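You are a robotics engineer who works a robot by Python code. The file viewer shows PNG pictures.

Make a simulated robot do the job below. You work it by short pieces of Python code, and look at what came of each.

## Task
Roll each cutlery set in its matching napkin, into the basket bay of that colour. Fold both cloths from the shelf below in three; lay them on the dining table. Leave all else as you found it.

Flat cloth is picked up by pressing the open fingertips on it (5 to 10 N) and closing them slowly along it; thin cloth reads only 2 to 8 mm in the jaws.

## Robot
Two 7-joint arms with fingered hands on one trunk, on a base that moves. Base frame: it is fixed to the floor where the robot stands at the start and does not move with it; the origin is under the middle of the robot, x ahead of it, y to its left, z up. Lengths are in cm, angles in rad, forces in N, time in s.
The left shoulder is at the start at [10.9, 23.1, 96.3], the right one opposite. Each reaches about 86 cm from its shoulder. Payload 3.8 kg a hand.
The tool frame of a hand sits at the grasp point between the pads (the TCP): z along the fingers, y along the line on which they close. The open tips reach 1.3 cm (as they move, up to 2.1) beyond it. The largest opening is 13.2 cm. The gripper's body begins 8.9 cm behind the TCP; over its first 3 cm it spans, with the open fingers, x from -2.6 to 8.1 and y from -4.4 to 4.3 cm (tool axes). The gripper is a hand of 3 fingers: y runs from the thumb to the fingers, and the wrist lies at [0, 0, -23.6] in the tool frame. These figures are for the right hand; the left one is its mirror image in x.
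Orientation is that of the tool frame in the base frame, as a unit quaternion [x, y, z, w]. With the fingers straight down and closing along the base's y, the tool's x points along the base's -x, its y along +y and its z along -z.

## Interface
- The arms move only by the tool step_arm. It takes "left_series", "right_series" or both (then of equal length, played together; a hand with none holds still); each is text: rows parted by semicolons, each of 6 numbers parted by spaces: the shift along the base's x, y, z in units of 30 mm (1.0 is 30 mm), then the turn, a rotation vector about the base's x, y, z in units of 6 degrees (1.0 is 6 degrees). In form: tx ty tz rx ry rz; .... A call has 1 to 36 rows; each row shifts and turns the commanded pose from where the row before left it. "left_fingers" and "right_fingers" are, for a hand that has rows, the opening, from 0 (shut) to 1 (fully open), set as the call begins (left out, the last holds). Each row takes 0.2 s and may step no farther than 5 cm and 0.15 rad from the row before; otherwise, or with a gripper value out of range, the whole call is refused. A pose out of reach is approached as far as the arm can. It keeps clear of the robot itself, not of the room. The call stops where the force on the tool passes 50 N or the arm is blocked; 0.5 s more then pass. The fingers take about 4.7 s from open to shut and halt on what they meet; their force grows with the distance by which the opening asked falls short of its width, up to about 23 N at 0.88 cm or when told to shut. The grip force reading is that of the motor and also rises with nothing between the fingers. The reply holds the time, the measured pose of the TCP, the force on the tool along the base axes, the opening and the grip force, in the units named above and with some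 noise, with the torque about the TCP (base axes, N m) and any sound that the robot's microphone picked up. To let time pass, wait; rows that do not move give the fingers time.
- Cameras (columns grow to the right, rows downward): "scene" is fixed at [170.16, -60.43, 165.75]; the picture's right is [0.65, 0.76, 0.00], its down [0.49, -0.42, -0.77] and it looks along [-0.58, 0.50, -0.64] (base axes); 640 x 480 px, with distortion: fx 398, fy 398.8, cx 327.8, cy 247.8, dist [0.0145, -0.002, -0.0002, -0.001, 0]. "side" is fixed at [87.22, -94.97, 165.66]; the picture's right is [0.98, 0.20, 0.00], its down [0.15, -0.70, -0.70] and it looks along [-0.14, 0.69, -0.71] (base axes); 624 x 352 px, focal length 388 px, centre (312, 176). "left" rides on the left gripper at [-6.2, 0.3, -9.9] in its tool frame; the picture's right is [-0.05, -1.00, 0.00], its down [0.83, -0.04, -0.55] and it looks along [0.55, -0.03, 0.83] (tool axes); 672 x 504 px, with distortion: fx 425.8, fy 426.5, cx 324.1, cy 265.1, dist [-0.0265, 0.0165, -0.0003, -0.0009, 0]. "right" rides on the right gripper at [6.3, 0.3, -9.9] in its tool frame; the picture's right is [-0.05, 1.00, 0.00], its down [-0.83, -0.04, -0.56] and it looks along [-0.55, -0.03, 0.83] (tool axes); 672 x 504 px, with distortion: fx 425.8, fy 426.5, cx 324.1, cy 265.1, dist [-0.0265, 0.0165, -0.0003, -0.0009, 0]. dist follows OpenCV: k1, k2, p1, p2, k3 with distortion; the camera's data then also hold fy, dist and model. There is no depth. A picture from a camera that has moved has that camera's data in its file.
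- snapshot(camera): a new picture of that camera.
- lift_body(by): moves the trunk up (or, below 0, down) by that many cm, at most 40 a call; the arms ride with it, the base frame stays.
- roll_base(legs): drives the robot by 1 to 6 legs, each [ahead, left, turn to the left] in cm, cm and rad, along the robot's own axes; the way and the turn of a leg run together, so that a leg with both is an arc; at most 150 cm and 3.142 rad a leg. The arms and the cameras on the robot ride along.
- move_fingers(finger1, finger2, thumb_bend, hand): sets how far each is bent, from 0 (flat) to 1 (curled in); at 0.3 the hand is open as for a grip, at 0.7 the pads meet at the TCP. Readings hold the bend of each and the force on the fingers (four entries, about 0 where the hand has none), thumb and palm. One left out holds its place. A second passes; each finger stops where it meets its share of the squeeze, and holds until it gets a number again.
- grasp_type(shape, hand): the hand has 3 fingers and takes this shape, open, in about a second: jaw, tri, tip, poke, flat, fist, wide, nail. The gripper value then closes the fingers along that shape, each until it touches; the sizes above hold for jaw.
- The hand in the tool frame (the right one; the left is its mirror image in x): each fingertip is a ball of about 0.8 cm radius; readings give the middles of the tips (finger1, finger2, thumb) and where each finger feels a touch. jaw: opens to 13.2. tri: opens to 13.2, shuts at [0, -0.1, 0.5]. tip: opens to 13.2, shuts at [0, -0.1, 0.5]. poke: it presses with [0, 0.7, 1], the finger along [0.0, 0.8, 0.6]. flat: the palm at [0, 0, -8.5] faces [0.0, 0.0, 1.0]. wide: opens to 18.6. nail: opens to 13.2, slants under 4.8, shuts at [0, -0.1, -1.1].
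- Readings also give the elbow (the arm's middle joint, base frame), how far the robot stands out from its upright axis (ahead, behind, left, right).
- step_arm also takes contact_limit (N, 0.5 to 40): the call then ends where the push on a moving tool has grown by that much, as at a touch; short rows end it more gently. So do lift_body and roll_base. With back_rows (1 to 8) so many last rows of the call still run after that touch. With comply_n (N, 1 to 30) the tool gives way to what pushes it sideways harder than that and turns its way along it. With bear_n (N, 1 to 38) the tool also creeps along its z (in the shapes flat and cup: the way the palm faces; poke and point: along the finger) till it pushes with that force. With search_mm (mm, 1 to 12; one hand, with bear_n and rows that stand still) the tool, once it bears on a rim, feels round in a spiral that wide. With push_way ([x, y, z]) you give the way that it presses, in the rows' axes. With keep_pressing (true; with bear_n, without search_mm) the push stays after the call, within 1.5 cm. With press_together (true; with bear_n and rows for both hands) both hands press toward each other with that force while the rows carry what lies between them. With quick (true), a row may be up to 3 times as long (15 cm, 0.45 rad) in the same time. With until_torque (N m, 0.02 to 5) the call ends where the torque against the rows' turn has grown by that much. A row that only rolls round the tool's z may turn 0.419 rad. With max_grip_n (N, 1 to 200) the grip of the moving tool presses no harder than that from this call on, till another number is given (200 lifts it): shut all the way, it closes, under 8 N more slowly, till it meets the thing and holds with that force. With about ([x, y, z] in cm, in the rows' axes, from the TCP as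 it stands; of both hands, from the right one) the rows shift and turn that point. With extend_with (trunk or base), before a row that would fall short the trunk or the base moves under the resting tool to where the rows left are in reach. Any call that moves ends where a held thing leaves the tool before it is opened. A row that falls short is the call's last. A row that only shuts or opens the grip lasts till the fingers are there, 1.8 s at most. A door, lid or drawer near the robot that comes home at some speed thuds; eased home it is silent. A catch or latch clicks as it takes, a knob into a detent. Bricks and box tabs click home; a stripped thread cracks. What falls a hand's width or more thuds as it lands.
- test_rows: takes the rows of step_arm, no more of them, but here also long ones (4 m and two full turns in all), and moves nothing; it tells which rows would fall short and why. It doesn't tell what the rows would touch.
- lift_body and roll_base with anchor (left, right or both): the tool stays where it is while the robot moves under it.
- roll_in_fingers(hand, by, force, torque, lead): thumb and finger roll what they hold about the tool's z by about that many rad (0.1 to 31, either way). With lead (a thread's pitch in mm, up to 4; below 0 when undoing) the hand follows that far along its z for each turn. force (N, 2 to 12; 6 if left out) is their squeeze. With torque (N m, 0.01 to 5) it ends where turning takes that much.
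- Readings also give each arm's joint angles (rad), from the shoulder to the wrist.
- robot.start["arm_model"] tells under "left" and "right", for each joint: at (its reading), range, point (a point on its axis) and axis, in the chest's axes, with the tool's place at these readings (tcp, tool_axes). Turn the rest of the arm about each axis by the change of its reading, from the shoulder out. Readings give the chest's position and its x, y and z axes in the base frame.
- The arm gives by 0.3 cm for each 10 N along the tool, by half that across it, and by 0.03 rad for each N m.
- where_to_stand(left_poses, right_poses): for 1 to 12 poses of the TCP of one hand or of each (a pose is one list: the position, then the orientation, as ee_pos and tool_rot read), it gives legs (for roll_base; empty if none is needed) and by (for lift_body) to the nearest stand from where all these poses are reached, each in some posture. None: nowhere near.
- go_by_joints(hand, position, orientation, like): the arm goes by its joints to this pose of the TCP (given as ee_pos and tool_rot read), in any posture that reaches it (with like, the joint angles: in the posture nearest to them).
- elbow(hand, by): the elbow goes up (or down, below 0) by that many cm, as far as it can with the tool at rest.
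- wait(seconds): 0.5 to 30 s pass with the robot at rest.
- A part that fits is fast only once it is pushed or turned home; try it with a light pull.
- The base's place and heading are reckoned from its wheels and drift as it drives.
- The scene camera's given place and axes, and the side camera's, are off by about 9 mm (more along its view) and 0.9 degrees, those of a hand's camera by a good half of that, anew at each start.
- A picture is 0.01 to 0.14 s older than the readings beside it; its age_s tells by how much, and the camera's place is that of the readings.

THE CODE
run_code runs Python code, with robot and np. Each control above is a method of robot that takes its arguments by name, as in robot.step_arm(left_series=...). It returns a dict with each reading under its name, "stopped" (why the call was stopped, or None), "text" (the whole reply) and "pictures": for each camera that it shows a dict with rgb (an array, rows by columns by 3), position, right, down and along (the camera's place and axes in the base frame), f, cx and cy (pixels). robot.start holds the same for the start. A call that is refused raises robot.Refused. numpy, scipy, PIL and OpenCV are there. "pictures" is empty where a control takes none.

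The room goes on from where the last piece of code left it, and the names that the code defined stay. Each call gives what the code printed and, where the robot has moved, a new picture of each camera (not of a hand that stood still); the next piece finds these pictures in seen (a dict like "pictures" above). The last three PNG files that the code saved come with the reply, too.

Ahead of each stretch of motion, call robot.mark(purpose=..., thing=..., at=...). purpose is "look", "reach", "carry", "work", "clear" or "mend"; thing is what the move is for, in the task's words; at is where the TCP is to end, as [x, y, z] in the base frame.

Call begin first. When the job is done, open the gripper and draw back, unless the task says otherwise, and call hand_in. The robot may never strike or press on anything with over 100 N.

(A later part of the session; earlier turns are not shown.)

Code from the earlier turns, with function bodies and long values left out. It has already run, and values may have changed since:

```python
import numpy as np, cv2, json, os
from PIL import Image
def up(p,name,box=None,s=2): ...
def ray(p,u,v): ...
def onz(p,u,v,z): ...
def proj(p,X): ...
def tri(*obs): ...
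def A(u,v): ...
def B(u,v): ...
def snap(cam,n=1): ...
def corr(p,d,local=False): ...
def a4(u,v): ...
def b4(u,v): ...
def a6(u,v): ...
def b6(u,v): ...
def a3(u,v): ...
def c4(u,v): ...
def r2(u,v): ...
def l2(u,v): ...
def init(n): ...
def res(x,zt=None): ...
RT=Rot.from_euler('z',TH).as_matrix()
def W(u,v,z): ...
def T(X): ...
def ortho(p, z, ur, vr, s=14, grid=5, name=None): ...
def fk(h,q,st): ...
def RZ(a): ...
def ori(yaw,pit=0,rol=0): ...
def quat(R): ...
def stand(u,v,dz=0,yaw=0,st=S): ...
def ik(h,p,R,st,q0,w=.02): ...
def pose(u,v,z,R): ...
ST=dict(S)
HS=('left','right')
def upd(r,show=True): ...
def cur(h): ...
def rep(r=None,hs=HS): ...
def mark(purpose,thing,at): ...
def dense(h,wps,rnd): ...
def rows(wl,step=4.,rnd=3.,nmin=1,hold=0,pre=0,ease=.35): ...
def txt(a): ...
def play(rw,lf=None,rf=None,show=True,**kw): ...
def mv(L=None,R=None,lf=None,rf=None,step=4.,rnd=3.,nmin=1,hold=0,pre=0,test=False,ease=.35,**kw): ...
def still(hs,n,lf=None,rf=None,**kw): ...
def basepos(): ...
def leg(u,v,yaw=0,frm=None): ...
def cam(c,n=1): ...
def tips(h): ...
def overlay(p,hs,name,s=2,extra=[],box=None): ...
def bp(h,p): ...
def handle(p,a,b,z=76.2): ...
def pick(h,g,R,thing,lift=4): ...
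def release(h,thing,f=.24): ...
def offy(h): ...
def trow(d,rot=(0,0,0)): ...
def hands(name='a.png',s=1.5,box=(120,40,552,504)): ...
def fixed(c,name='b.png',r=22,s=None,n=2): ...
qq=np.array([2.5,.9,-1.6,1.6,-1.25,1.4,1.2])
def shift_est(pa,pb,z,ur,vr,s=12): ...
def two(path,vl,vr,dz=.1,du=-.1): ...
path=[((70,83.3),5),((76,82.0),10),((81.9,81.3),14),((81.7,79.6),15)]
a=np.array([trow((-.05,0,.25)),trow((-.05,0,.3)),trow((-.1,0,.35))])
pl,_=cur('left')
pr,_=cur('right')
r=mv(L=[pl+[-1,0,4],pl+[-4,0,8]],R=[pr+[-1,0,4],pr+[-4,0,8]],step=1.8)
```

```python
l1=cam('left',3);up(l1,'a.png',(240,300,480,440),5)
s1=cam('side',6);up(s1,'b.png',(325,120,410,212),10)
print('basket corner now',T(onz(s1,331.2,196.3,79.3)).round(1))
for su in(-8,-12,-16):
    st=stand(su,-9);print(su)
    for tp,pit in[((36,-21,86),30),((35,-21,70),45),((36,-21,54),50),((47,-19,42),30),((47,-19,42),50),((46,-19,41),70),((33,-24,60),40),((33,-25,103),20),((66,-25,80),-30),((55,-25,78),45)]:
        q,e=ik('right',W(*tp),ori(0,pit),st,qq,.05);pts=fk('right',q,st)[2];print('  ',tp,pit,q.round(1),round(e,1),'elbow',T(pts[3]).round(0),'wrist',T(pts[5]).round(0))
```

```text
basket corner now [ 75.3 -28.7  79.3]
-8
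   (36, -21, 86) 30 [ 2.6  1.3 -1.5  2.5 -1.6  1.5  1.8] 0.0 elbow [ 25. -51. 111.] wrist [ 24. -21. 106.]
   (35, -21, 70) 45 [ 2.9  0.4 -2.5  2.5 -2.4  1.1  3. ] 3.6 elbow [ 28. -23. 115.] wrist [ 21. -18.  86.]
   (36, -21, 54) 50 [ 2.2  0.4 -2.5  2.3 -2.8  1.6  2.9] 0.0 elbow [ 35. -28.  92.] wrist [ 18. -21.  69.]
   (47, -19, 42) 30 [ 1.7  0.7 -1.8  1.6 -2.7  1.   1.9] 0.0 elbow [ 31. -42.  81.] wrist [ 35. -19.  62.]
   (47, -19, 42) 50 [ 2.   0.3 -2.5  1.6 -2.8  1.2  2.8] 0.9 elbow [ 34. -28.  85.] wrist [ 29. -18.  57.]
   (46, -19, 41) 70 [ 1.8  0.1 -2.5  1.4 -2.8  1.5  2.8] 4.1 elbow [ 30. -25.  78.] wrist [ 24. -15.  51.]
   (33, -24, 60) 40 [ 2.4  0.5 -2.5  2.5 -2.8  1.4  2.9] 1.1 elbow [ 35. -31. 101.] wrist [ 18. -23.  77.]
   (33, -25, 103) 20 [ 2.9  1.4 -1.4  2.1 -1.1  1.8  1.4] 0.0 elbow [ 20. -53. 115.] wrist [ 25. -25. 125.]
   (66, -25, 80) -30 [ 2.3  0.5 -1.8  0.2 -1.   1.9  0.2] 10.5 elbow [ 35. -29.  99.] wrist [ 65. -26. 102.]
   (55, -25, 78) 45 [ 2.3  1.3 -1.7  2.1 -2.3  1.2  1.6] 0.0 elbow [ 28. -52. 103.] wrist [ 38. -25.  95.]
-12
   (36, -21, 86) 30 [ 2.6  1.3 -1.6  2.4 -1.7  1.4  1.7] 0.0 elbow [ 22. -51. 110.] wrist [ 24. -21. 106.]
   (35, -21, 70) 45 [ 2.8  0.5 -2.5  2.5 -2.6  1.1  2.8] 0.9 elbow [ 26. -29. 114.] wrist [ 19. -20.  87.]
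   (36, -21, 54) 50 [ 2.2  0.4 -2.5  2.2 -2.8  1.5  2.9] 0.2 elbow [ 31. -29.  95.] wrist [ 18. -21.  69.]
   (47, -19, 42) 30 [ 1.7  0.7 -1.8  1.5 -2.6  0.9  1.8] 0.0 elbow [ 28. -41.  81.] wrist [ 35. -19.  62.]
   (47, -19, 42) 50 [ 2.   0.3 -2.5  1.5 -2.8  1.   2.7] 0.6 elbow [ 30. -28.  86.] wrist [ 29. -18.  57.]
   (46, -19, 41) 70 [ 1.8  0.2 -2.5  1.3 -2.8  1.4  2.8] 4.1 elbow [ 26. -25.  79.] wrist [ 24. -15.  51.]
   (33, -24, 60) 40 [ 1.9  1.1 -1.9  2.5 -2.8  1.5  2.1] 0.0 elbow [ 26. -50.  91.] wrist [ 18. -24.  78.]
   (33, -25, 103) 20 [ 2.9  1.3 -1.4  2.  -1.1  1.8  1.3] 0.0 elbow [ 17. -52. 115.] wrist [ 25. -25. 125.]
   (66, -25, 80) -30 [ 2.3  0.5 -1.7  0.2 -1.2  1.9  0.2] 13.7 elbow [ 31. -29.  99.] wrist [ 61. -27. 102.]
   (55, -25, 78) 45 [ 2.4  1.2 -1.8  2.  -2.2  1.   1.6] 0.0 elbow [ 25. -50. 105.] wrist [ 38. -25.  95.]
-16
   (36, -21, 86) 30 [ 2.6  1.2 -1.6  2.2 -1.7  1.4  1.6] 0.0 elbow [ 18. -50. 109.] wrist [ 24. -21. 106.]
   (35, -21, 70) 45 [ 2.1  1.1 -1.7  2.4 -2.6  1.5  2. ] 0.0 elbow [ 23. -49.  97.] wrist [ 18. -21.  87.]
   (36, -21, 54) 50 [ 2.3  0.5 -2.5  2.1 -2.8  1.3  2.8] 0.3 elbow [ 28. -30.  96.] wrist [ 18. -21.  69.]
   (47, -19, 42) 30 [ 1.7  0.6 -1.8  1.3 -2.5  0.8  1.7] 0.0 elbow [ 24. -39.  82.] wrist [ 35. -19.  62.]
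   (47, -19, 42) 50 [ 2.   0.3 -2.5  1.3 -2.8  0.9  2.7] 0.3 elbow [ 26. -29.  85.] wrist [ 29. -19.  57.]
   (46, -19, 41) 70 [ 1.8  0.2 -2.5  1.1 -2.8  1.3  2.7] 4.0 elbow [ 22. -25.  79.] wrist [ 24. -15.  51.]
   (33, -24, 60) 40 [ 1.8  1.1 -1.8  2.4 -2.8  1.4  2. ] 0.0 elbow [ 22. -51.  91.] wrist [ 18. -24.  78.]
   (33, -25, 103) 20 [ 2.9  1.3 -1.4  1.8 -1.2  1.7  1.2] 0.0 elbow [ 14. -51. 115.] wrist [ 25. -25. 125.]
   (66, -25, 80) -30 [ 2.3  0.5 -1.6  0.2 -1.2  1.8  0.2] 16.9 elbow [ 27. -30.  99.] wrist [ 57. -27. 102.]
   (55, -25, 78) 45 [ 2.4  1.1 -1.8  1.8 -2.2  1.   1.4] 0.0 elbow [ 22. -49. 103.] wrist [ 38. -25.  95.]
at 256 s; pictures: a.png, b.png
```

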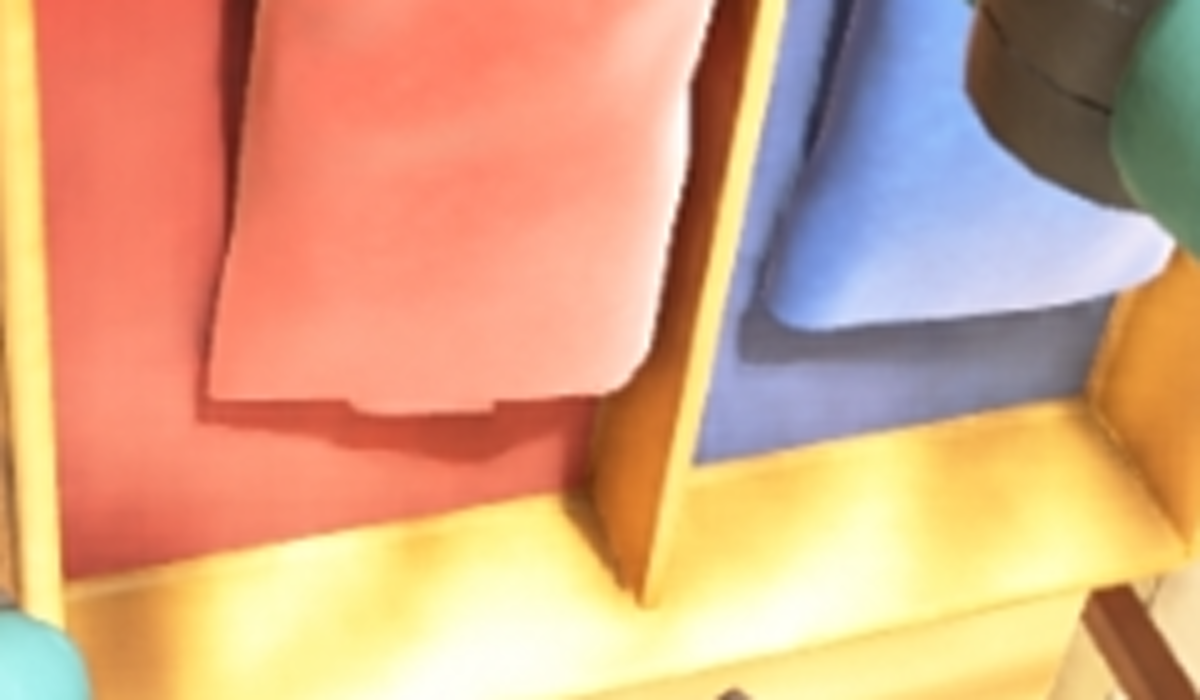

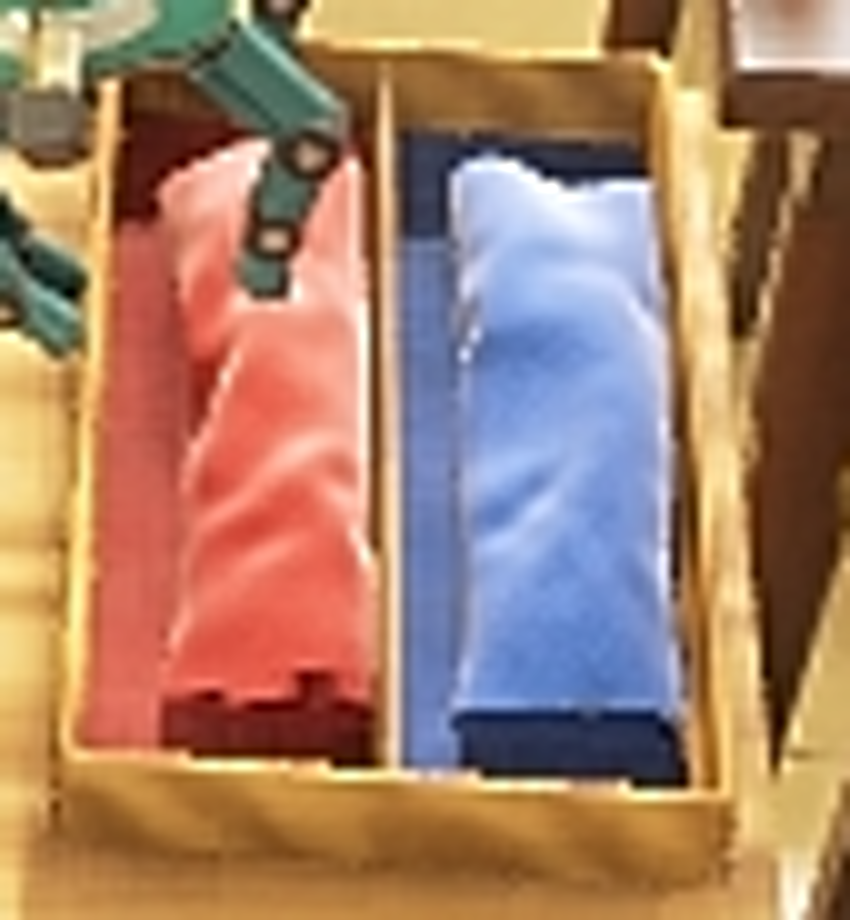

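```python
mark('reach','yellow cloth',(36,1,56))
r=upd(robot.roll_base(legs=[leg(-13,-9)]));print(basepos())
Lp=[((37,-1,86),ori(0,22)),((33,0,74),ori(0,28)),((35.5,1,57),ori(0,30))]
Rp=[((37,-17,86),ori(0,22)),((33,-18.5,74),ori(0,28)),((35.5,-19.5,57),ori(0,30))]
mv(L=Lp,R=Rp,step=4.2,rnd=5,test=True)
```

```text
t 257.8 stopped: None {}
  l [52.67 -2.85 87.89] F [0.  0.1 0.1] gap 4.54 grip 0.1 ff [0.0, 0.1, 0.0, 0.0, 0.1, 0.0] q [ 2.43  0.78 -1.39  1.22 -1.53  1.57  0.98]
  r [ 52.47 -13.95  88.05] F [-0.6 -0.6  0.4] gap 4.5 grip 0.0 ff [0.1, 0.1, 0.1, 0.1, 0.0, 0.0] q [ 2.42  0.79 -1.39  1.23 -1.52  1.58  0.96]
(array([-13.22,  -8.43]), np.float64(-0.57))
15 every row is in reach
left fingertips at the last pose, as now bent (base frame): [[33.2, 5.1, 55.0], [33.5, 2.7, 55.0], [38.7, 4.5, 58.2]]
right fingertips at the last pose, as now bent (base frame): [[35.9, -17.6, 54.9], [35.6, -15.2, 55.0], [41.0, -15.8, 58.2]]
at 258 s; pictures: scene, right, left, side
```

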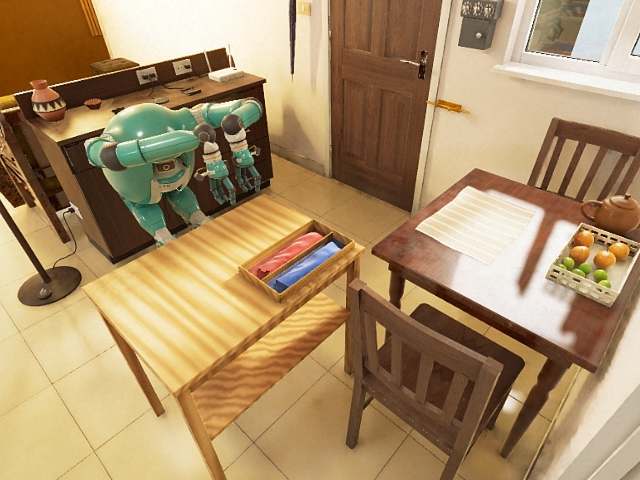

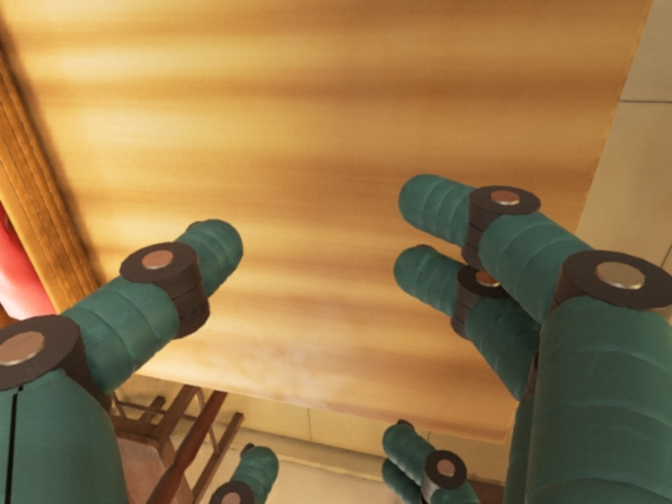

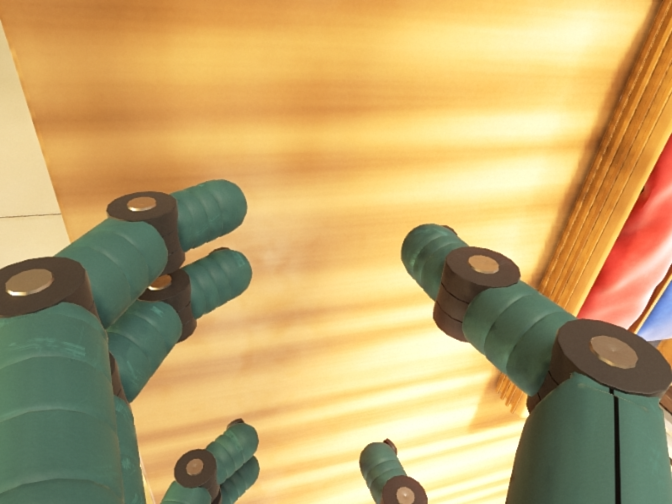

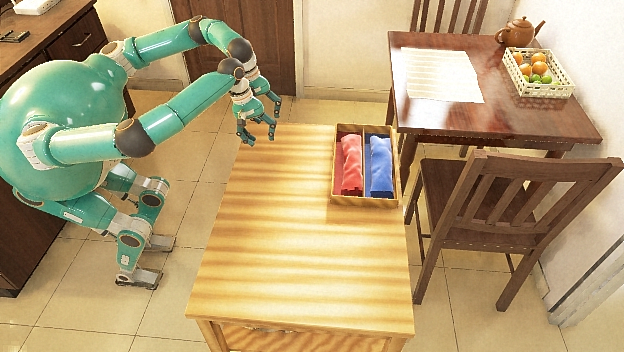

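```python
r=mv(L=Lp,R=Rp,step=4.2,rnd=5,lf=.62,rf=.62)
print(T(r['left_elbow']).round(0),T(r['right_elbow']).round(0))
l1=cam('left',3);r1=cam('right',3)
a=ortho(l1,41,(40,75),(-30,12),16,grid=2);b=ortho(r1,41,(40,75),(-30,12),16,grid=2);Image.fromarray(np.hstack([a,b])).save('a.png')
up(l1,'b.png',None,2);up(r1,'c.png',None,2)
```

```text
t 261.2 stopped: None {}
  l [35.47  0.97 56.97] F [-0.1  0.2  0.2] gap 8.0 grip 0.0 ff [0.1, 0.0, 0.0, 0.1, 0.0, 0.0] q [ 1.92  0.89 -1.76  2.15 -2.52  1.34  1.97]
  r [ 35.45 -19.5   56.94] F [-0.8 -0.5  1. ] gap 7.98 grip 0.0 ff [0.0, 0.1, 0.1, 0.0, 0.0, 0.1] q [ 1.86  0.99 -1.73  2.19 -2.55  1.31  1.9 ]
[28. 27. 90.] [ 26. -47.  90.]
at 261 s; pictures: scene, right, left, side, a.png, b.png, c.png
```

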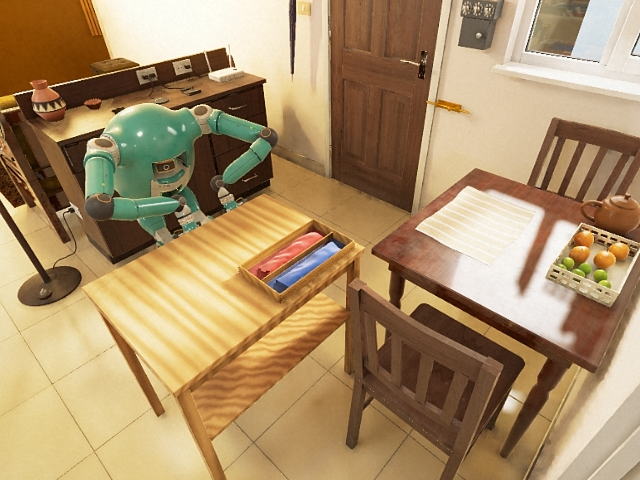

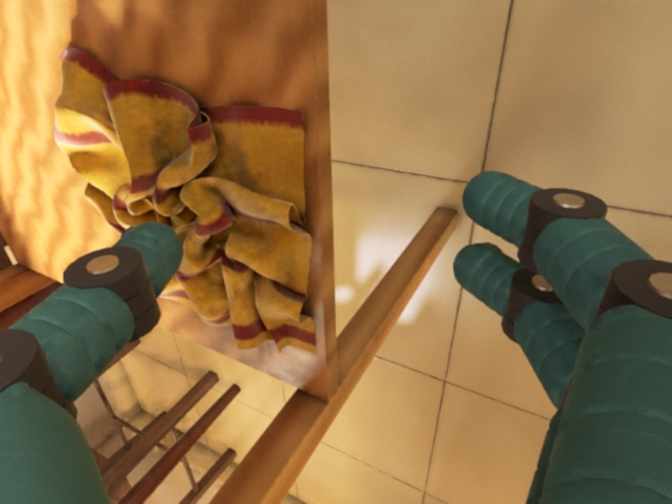

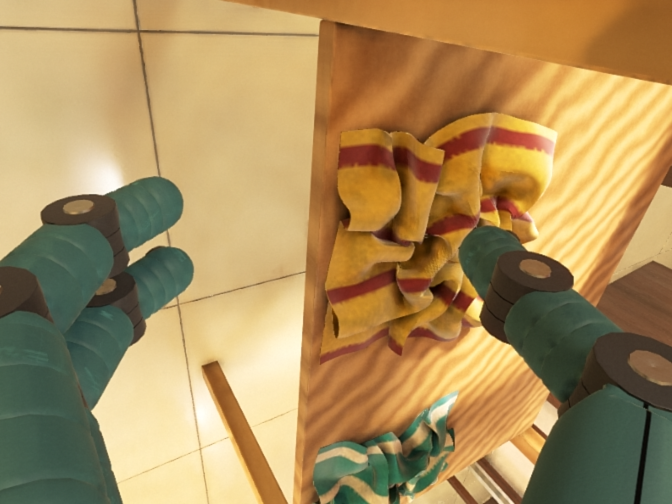

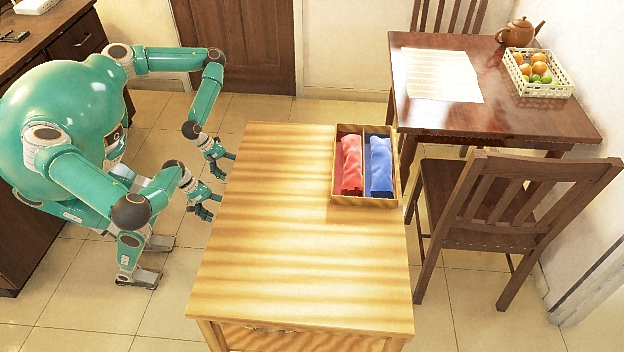

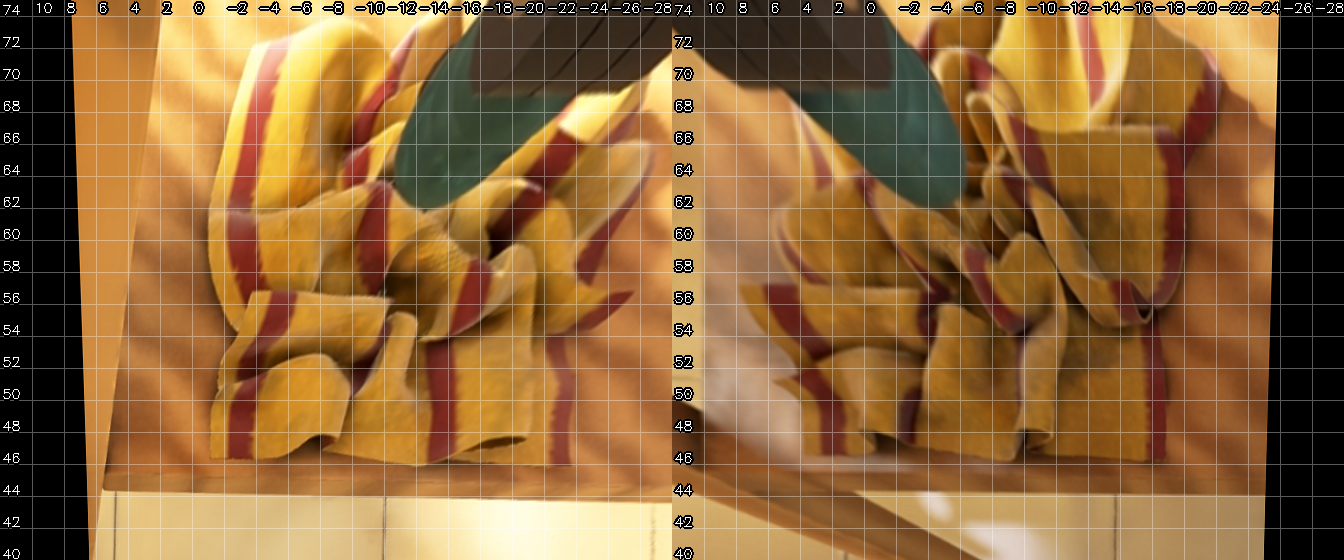

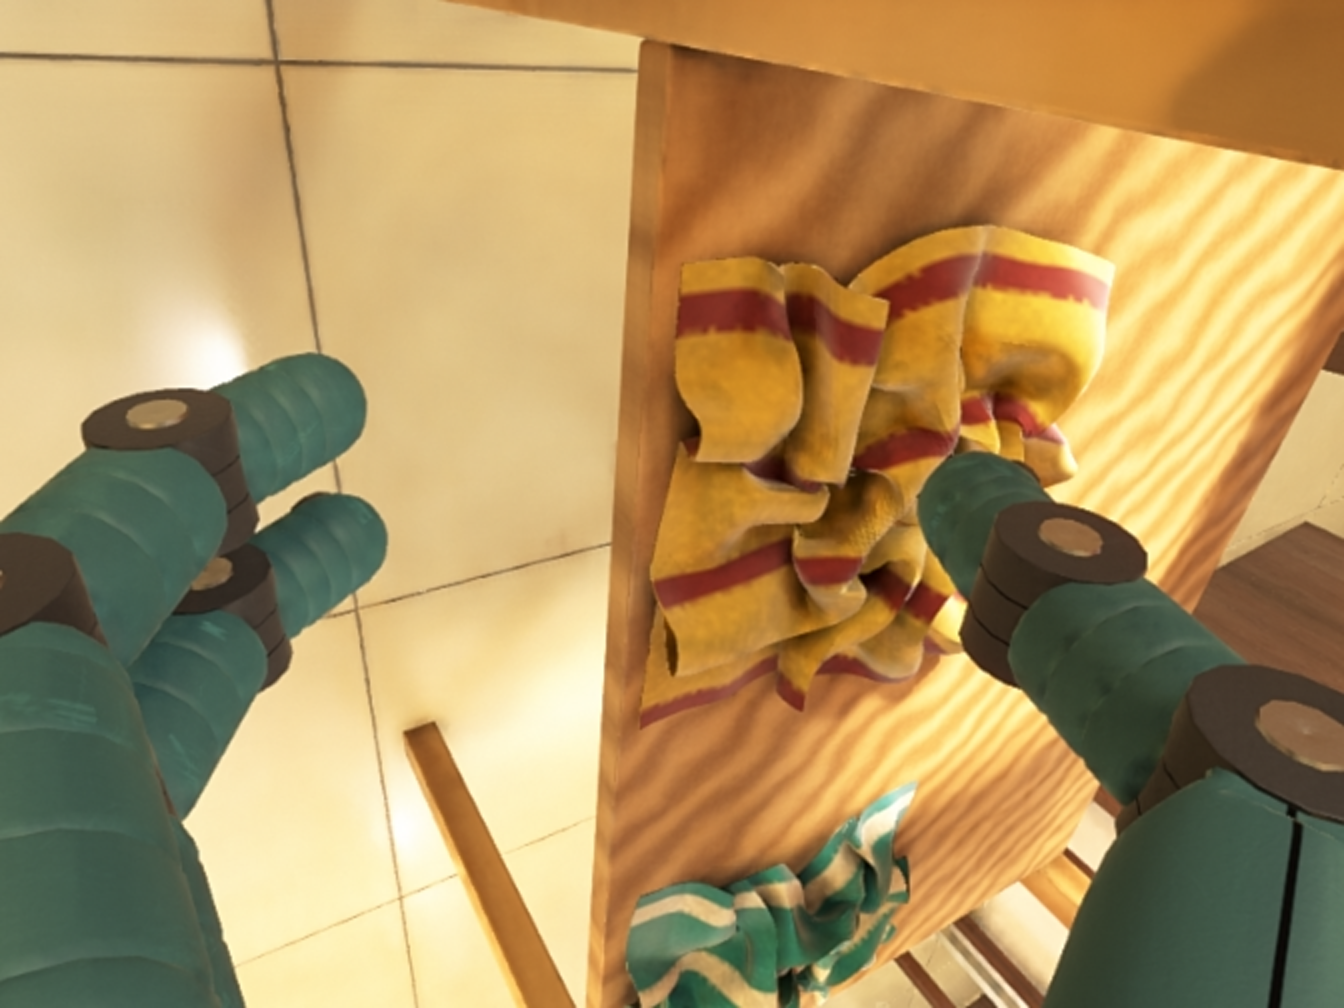

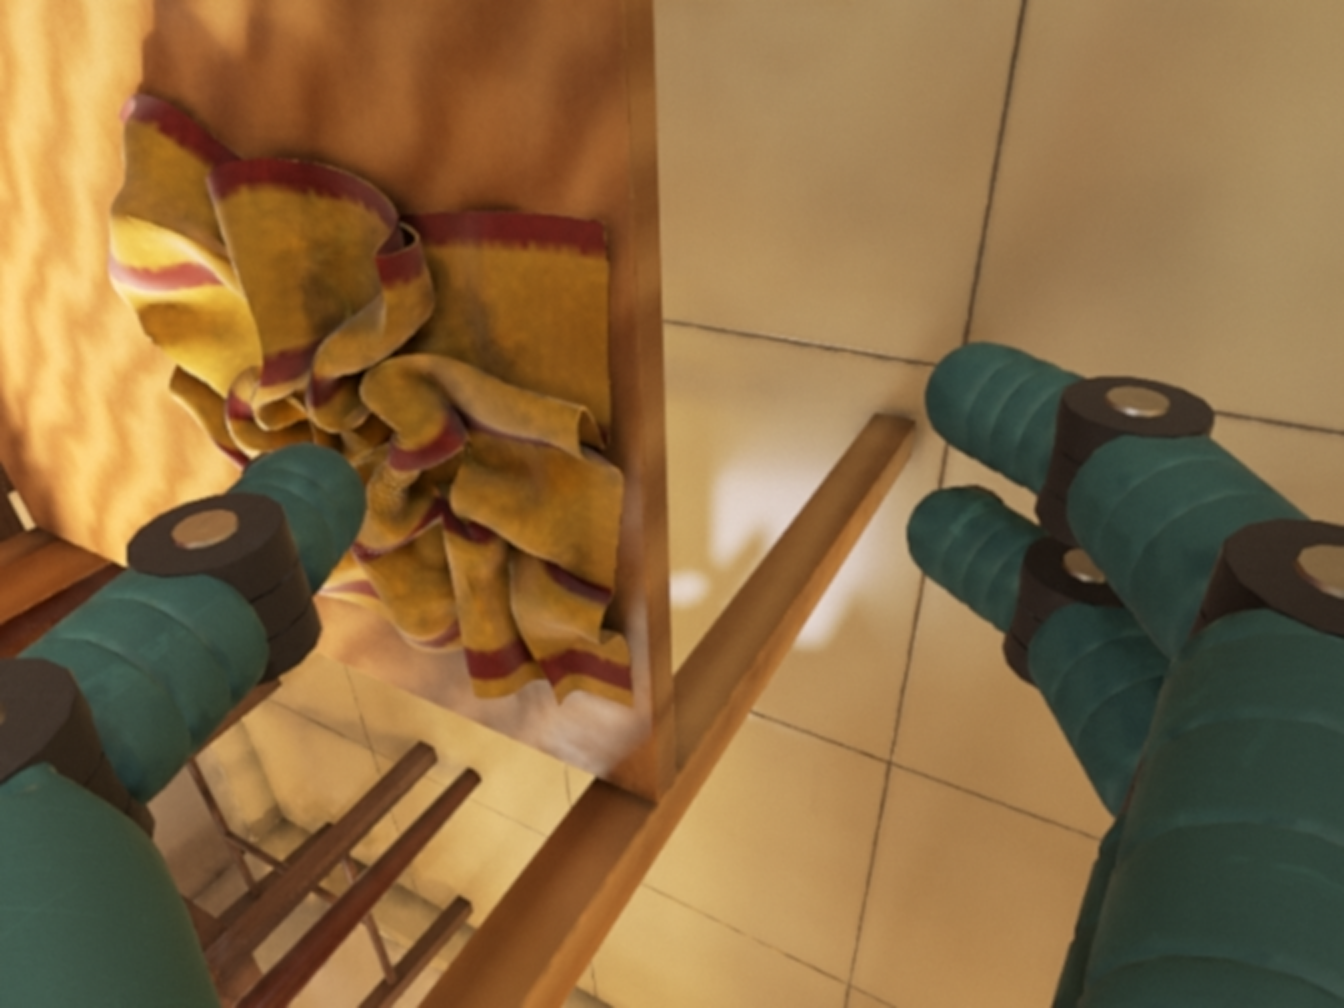

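```python
def h2(u,v):return ((u+.5)/2-.5,(v+.5)/2-.5)
for nm,a,b in[('NL',(682,264),(633,707)),('NR',(640,729),(606,220)),('shelf/leg',(668,45),(657,803)),('tab',(888,300),(474,697)),('FR',(970,650),(135,94)),('peak',(804,710),(418,232)),('lobe',(696,461),(598,641)),('ridge',(668,677),(587,408))]:
    X,e=tri((l1,*h2(*a)),(r1,*h2(*b)));print(nm,T(X).round(1),e)
ZS=44.3
for p,uvs in[(l1,[(655,250),(622,600),(597,1000),(627,250),(598,800)]),(r1,[(628,100),(642,600),(657,100),(670,600)])]:
    print([T(onz(p,*h2(*uv),ZS)).round(1).tolist() for uv in uvs])
print('leg inner',T(onz(l1,*h2(668,45),ZS)).round(1),T(onz(r1,*h2(596,778),ZS)).round(1),T(onz(r1,*h2(657,803),ZS)).round(1))
a=ortho(l1,ZS+.2,(40,72),(-24,8),21,grid=2);b=ortho(r1,ZS+.2,(40,72),(-24,8),21,grid=2);Image.fromarray(np.hstack([a,b])).save('a.png')
```

```text
NL [44.4 -0.1 44.1] [0.05, 0.05]
NR [ 44.1 -19.8  44.1] [0.07, 0.07]
shelf/leg [43.6  5.7 44. ] [0.06, 0.06]
tab [50.1 -0.9 47.3] [0.1, 0.1]
FR [ 64.2 -22.8  44.9] [0.2, 0.2]
peak [ 50.2 -19.3  46.4] [0.59, 0.59]
lobe [44.  -5.6 46.4] [0.13, 0.13]
ridge [ 43.7 -14.8  46.3] [0.08, 0.08]
[[43.3, 0.5, 44.3], [42.7, -12.1, 44.3], [42.2, -40.0, 44.3], [42.3, 0.6, 44.3], [41.9, -23.0, 44.3]]
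[[43.0, -22.9, 44.3], [43.6, -6.1, 44.3], [42.2, -22.9, 44.3], [42.4, -6.6, 44.3]]
leg inner [43.3  5.7 44.3] [46.7  5.4 44.3] [43.4  5.3 44.3]
at 261 s; pictures: a.png
```

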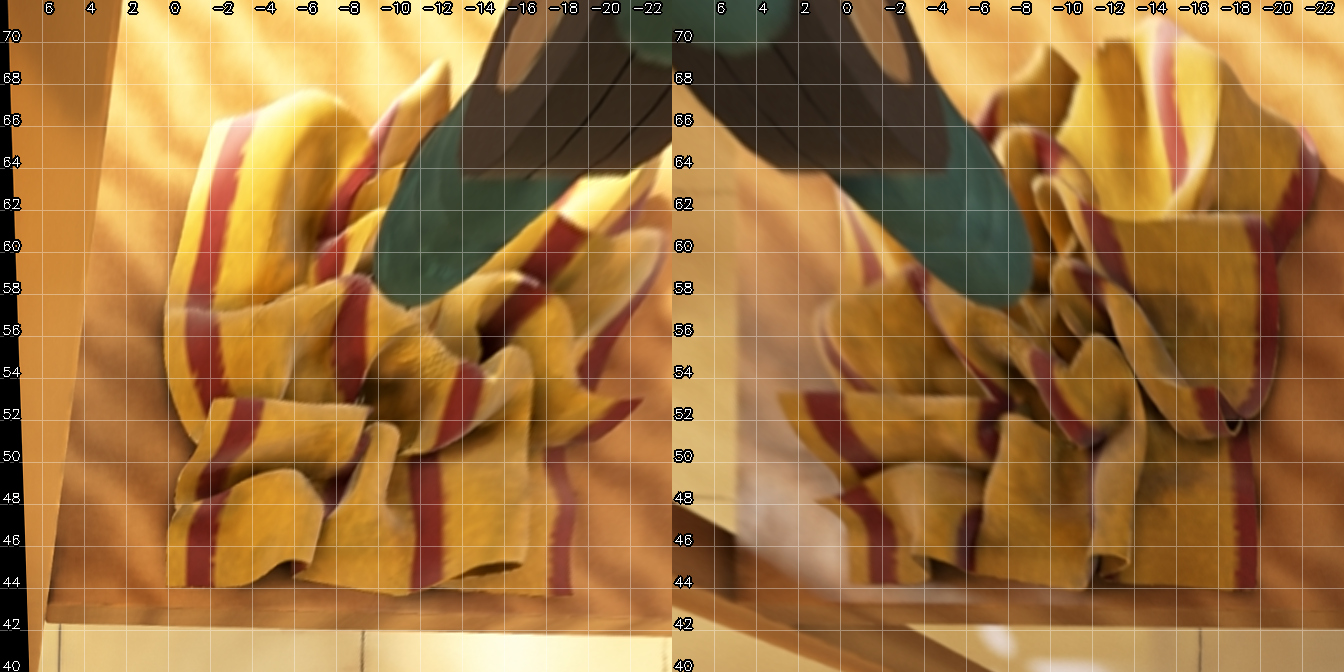

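```python
def oriy(yaw,pit):  # pitch first, then yaw about the vertical
    return RT@RZ(yaw)@RT.T@ori(0,pit)
q0=np.array(ST['right_joint angles'])
for dz,du in[(0,0),(-12,3),(-22,6)]:
    st=dict(ST);st['chest position']=np.array(ST['chest position'])+W(du,0,dz);print('dz',dz)
    for yaw in(0,15,30):
        o=[]
        for pit in(45,55,65):
            for u in(44,39):
                q,e=ik('right',W(u,-18,43.5),oriy(yaw,pit),st,q0,.05);o.append('%d/%d:%.1f(%.2f %.2f %.2f %.2f)'%(pit,u,e,q[2],q[4],q[5],q[6]))
        print('  ',yaw,' '.join(o))
for yaw,pit in[(0,45),(0,55),(15,55),(25,55),(25,62)]:
    print(yaw,pit,end=' ');mv(R=[((37,-19,48),oriy(yaw,pit)),((44,-18,43.5),oriy(yaw,pit)),((40,-18,43.5),oriy(yaw,pit))],test=True)
```

```text
dz 0
   0 45/44:0.0(-2.45 -2.84 1.02 2.64) 45/39:0.0(-2.53 -2.84 1.15 2.78) 55/44:1.2(-2.55 -2.84 1.20 2.78) 55/39:1.2(-2.55 -2.84 1.36 2.83) 65/44:2.7(-2.55 -2.84 1.38 2.79) 65/39:2.6(-2.55 -2.84 1.54 2.84)
   15 45/44:4.1(-2.55 -2.84 0.87 2.56) 45/39:4.5(-2.55 -2.84 1.04 2.62) 55/44:6.5(-2.55 -2.84 1.09 2.63) 55/39:6.6(-2.55 -2.84 1.27 2.68) 65/44:8.6(-2.55 -2.84 1.30 2.68) 65/39:8.5(-2.55 -2.84 1.46 2.73)
   30 45/44:0.0(-0.58 -2.84 0.72 0.32) 45/39:0.3(-0.09 -2.84 0.89 -0.38) 55/44:0.0(-0.41 -2.84 0.50 0.07) 55/39:0.0(-0.31 -2.84 0.54 -0.10) 65/44:0.0(-0.42 -2.84 0.21 0.05) 65/39:0.0(-0.38 -2.84 0.22 -0.05)
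dz -12
   0 45/44:0.0(-1.93 -2.84 1.34 2.13) 45/39:0.0(-2.12 -2.84 1.45 2.36) 55/44:0.0(-2.48 -2.84 1.39 2.76) 55/39:0.0(-2.46 -2.84 1.56 2.80) 65/44:0.6(-2.55 -2.84 1.58 2.88) 65/39:0.1(-2.55 -2.84 1.75 2.93)
   15 45/44:2.2(-1.62 -2.84 1.13 1.64) 45/39:2.9(-2.55 -2.84 1.18 2.70) 55/44:4.8(-2.55 -2.84 1.26 2.71) 55/39:4.5(-2.55 -2.84 1.45 2.79) 65/44:6.4(-2.55 -2.84 1.51 2.79) 65/39:5.8(-2.55 -2.84 1.68 2.85)
   30 45/44:0.0(-1.01 -2.84 0.93 0.96) 45/39:0.6(-0.44 -2.84 1.14 0.33) 55/44:0.0(-0.26 -2.84 0.92 0.03) 55/39:0.0(-0.12 -2.84 1.00 -0.31) 65/44:0.0(-0.27 -2.84 0.62 0.00) 65/39:0.0(-0.25 -2.84 0.63 -0.12)
dz -22
   0 45/44:0.0(-1.69 -2.68 1.56 1.99) 45/39:0.0(-1.71 -2.72 1.72 2.08) 55/44:0.0(-2.05 -2.84 1.63 2.32) 55/39:0.0(-2.08 -2.84 1.81 2.42) 65/44:0.0(-2.39 -2.84 1.73 2.74) 65/39:0.0(-2.33 -2.84 1.94 2.74)
   15 45/44:0.0(-1.73 -2.78 1.28 1.78) 45/39:0.3(-2.17 -2.84 1.34 2.20) 55/44:3.0(-2.55 -2.84 1.31 2.74) 55/39:2.4(-2.55 -2.84 1.51 2.87) 65/44:4.3(-2.55 -2.84 1.60 2.86) 65/39:3.3(-2.55 -2.84 1.80 2.94)
   30 45/44:0.0(-1.77 -2.82 0.95 1.56) 45/39:0.0(-0.81 -2.76 1.31 0.96) 55/44:0.0(-0.43 -2.84 1.16 0.51) 55/39:0.8(-0.16 -2.84 1.32 -0.03) 65/44:0.0(-0.19 -2.84 0.98 0.01) 65/39:0.0(-0.15 -2.84 1.01 -0.19)
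0 45 8 every row is in reach
right fingertips at the last pose, as now bent (base frame): [[39.6, -15.7, 39.7], [39.2, -13.3, 39.8], [46.2, -13.7, 46.8]]
0 55 9 right hand would fall short: row 5 (row 5: joint 3, 5 at its end (1 is at the shoulder); short by 2.8 cm and 0.087 rad; another posture of the arm reaches the last pose; with extend_with the robot looks for a place from which the rows are in reach)
right fingertips at the last pose, as now bent (base frame): [[40.3, -15.6, 39.2], [39.9, -13.2, 39.3], [45.6, -13.8, 47.4]]
15 55 10 right hand would fall short: row 3, 4, 5, 6 (row 3: joint 5 at its end (1 is at the shoulder); short by 0.7 cm and 0.035 rad; another posture of the arm reaches the last pose; with extend_with the robot looks for a place from which the rows are in reach)
right fingertips at the last pose, as now bent (base frame): [[40.7, -16.1, 39.2], [39.8, -13.9, 39.3], [45.4, -13.0, 47.4]]
25 55 11 right hand would fall short: row 3, 4, 5, 6, 7, 11 (row 3: joint 5 at its end (1 is at the shoulder); short by 0.4 cm and 0.035 rad; another posture of the arm reaches the last pose; with extend_with the robot looks for a place from which the rows are in reach)
right fingertips at the last pose, as now bent (base frame): [[41.1, -16.4, 39.2], [39.8, -14.4, 39.3], [45.1, -12.5, 47.4]]
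25 62 12 right hand would fall short: row 3, 4, 5, 6, 7, 8, 12 (row 3: joint 5 at its end (1 is at the shoulder); short by 0.4 cm and 0.035 rad; another posture of the arm reaches the last pose; with extend_with the robot looks for a place from which the rows are in reach)
right fingertips at the last pose, as now bent (base frame): [[41.5, -16.1, 39.0], [40.2, -14.1, 39.0], [44.7, -12.7, 47.7]]
at 261 s; pictures: scene, side
```

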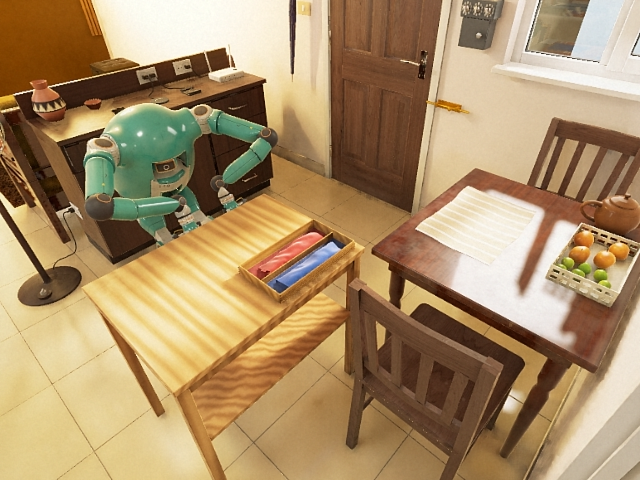

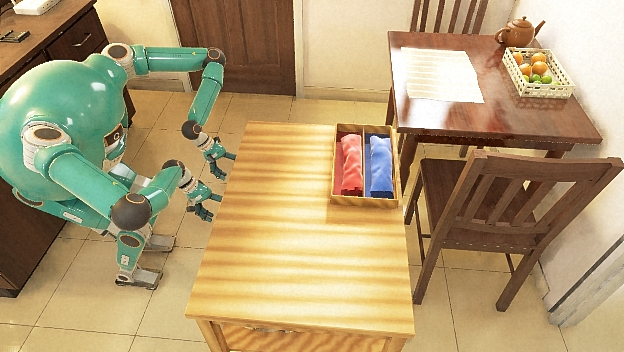

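```python
mark('reach','yellow cloth',(35.5,1,45))
r=upd(robot.lift_body(by=-12));print(r['chest position'],r['chest axes'],r['stands out'],T(r['left_elbow']).round(0),T(r['right_elbow']).round(0))
for pit in(50,55,60):
    mv(L=[((41,-1.8,46),ori(0,pit)),((44,-1.8,43),ori(0,pit)),((40,-1.8,43),ori(0,pit))],R=[((41,-18,46),ori(0,pit)),((44,-18,43),ori(0,pit)),((40,-18,43),ori(0,pit))],test=True)
```

```text
t 263.8 stopped: None {}
  l [35.49  1.   45.  ] F [-0.2  0.2  0.1] gap 8.0 grip 0.0 ff [0.1, 0.0, 0.0, 0.0, 0.0, 0.0] q [ 1.38  0.83 -1.05  2.26 -2.76  1.74  1.48]
  r [ 35.46 -19.46  45.  ] F [-1.  -0.5  0.8] gap 7.98 grip 0.0 ff [0.0, 0.0, 0.0, 0.0, 0.1, 0.0] q [ 1.3   0.9  -0.96  2.29 -2.75  1.7   1.41]
[-2.52, -8.86, 82.68] [[0.7283, 0.077, -0.681], [-0.1051, 0.9945, 0.0], [0.6772, 0.0716, 0.7323]] [55.0, 30.0, 45.0, 48.0] [22. 30. 62.] [ 20. -50.  62.]
7 every row is in reach
left fingertips at the last pose, as now bent (base frame): [[37.6, 2.8, 38.9], [38.0, 0.4, 39.0], [44.0, 2.3, 46.5]]
right fingertips at the last pose, as now bent (base frame): [[39.9, -15.7, 38.9], [39.6, -13.3, 39.0], [45.9, -13.8, 46.6]]
8 every row is in reach
left fingertips at the last pose, as now bent (base frame): [[38.0, 2.8, 38.7], [38.3, 0.5, 38.8], [43.7, 2.3, 46.8]]
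right fingertips at the last pose, as now bent (base frame): [[40.3, -15.6, 38.7], [39.9, -13.3, 38.7], [45.5, -13.8, 46.8]]
9 every row is in reach
left fingertips at the last pose, as now bent (base frame): [[38.4, 2.9, 38.5], [38.7, 0.5, 38.6], [43.4, 2.3, 47.1]]
right fingertips at the last pose, as now bent (base frame): [[40.7, -15.6, 38.5], [40.3, -13.2, 38.6], [45.2, -13.9, 47.1]]
at 264 s; pictures: scene, right, left, side
```

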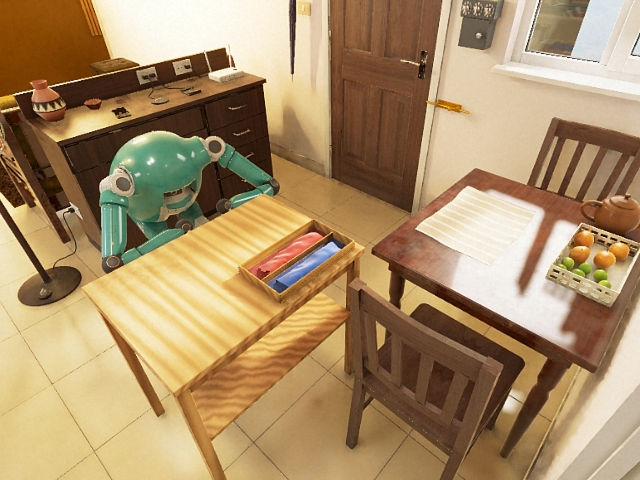

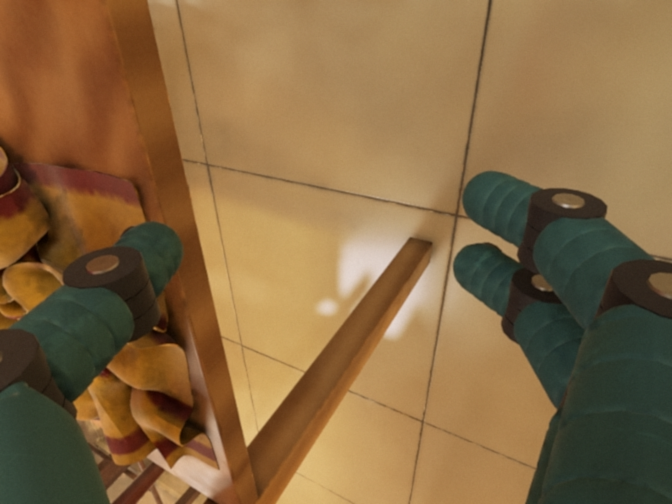

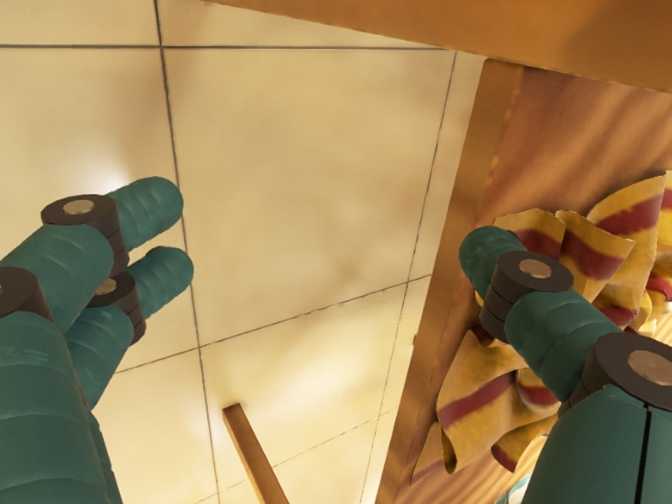

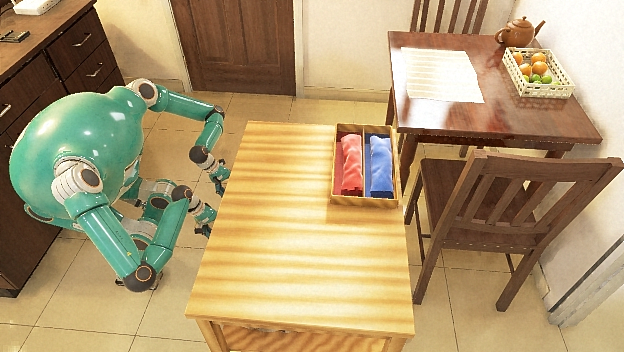

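```python
PS=58
def ballpos(h,i=2): return T(tips(h)[i])
mark('reach','yellow cloth',(44,-1.7,42))
r=mv(L=[((39,-1.0,44.3),ori(0,PS-6)),((41.3,-1.7,43.3),ori(0,PS)),((44,-1.7,43.2),ori(0,PS))],R=[((39,-18.5,44.3),ori(0,PS-6)),((41.3,-17.9,43.3),ori(0,PS)),((43.9,-17.9,43.2),ori(0,PS))],lf=.455,rf=.455,step=2.6,rnd=1.5)
print([ballpos(h).round(2) for h in HS],[ballpos(h,0).round(2) for h in HS])
hands('a.png',box=(100,0,572,504),s=1.4);
```

```text
t 266.4 stopped: None {}
  l [44.04 -1.72 43.2 ] F [-0.3 -0.1  0.1] gap 5.98 grip 0.0 ff [0.0, 0.1, 0.1, 0.0, 0.0, 0.0] q [ 2.26  0.52 -2.31  1.96 -2.86  1.52  2.59]
  r [ 43.93 -17.95  43.19] F [-1.2 -0.6  0.6] gap 5.95 grip 0.0 ff [0.1, 0.0, 0.0, 0.0, 0.1, 0.0] q [ 2.39  0.44 -2.56  2.02 -2.87  1.45  2.84]
[array([46.45, -1.71, 46.32]), array([ 46.34, -17.96,  46.28])] [array([42.46, -0.51, 39.73]), array([ 42.41, -19.15,  39.77])]
at 266 s; pictures: scene, right, left, side, a.png
```

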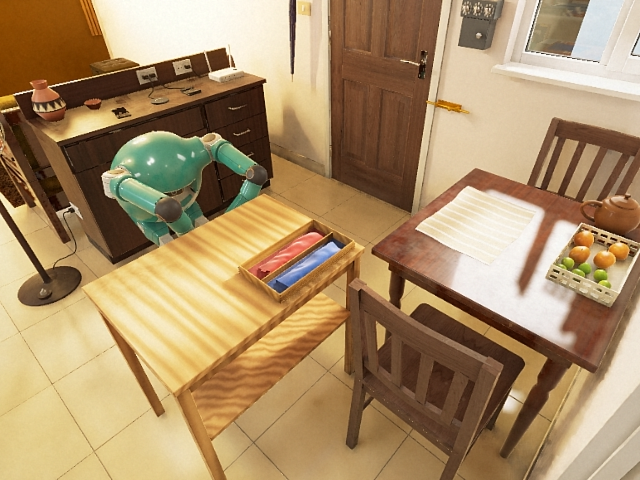

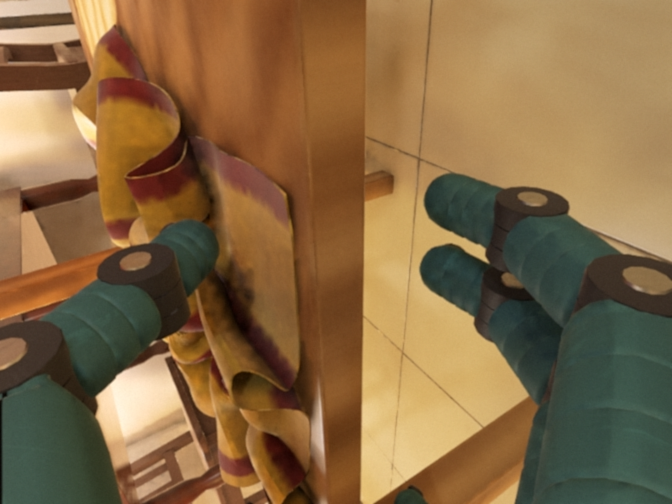

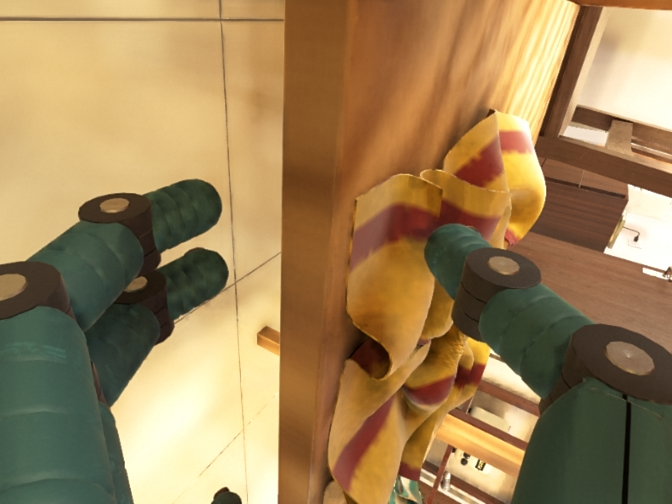

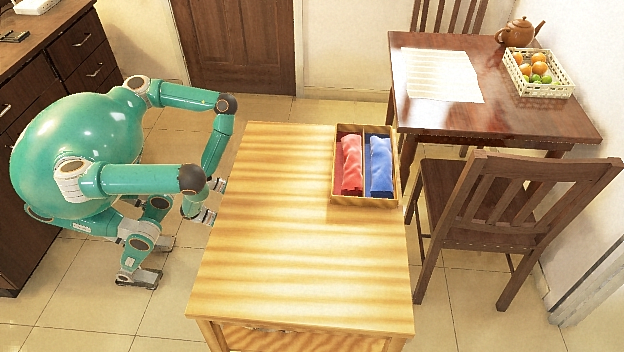

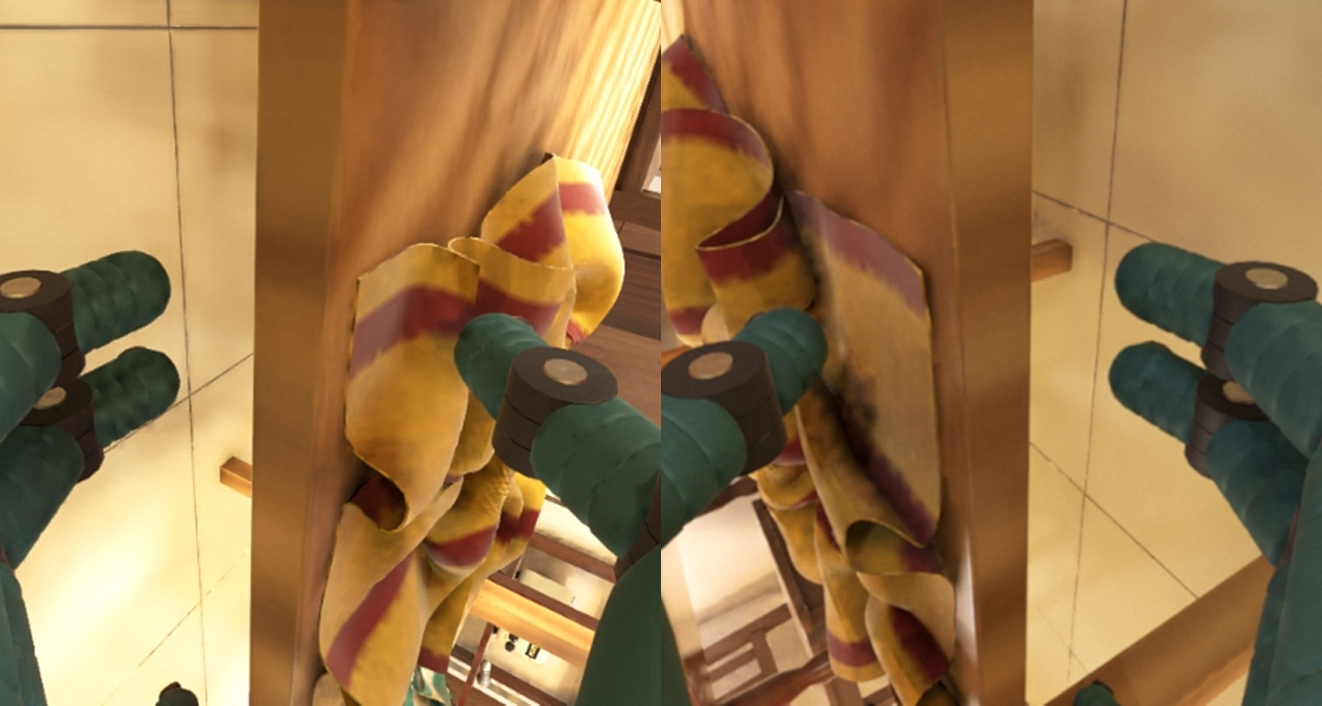

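```python
l2_=cam('left',1);r2_=cam('right',1)
for nm,obs in[('NL',[(l1,*h2(682,264)),(l2_,356,198)]),('NR',[(r1,*h2(606,220)),(r2_,287,192)])]:
    X,e=tri(*obs);print(nm,T(X).round(2),e)
print('edge',T(onz(l2_,336,200,43.95)).round(2),T(onz(r2_,311,200,43.95)).round(2))
def touch(hs,d=(0,0,-.2),n=12,lim=2.):
    for h in hs: play({h:np.array([trow(d)]*n)},contact_limit=lim)
mark('work','yellow cloth',(40,-1.7,42))
r=play({h:np.array([trow((0,0,-.2))]*10) for h in HS},contact_limit=2.5)
print([ballpos(h).round(2) for h in HS])
```

```text
NL [ 4.458e+01 -2.000e-02  4.390e+01] [0.1, 0.1]
NR [ 44.36 -19.72  43.8 ] [0.08, 0.08]
edge [43.37  0.45 43.95] [ 42.85 -20.18  43.95]
t 269.0 stopped: stopped in row 10 (right hand): the force on the tool changed by as much as was asked; the commanded pose now lies on the row's line, as far along as the tool got {}
  l [44.03 -1.71 41.58] F [0.  0.1 0.6] gap 5.98 grip 0.0 ff [0.0, 0.0, 0.0, 0.1, 0.1, 0.1] q [ 2.25  0.48 -2.35  1.92 -2.86  1.5   2.62]
  r [ 43.94 -17.83  41.59] F [-1.1 -0.4  2.5] gap 6.05 grip 0.0 ff [0.0, 0.0, 0.0, 0.1, 0.1, 0.0] q [ 2.35  0.42 -2.55  1.98 -2.86  1.45  2.83]
[array([46.43, -1.71, 44.7 ]), array([ 46.41, -17.86,  44.81])]
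at 269 s; pictures: scene, right, left, side
```

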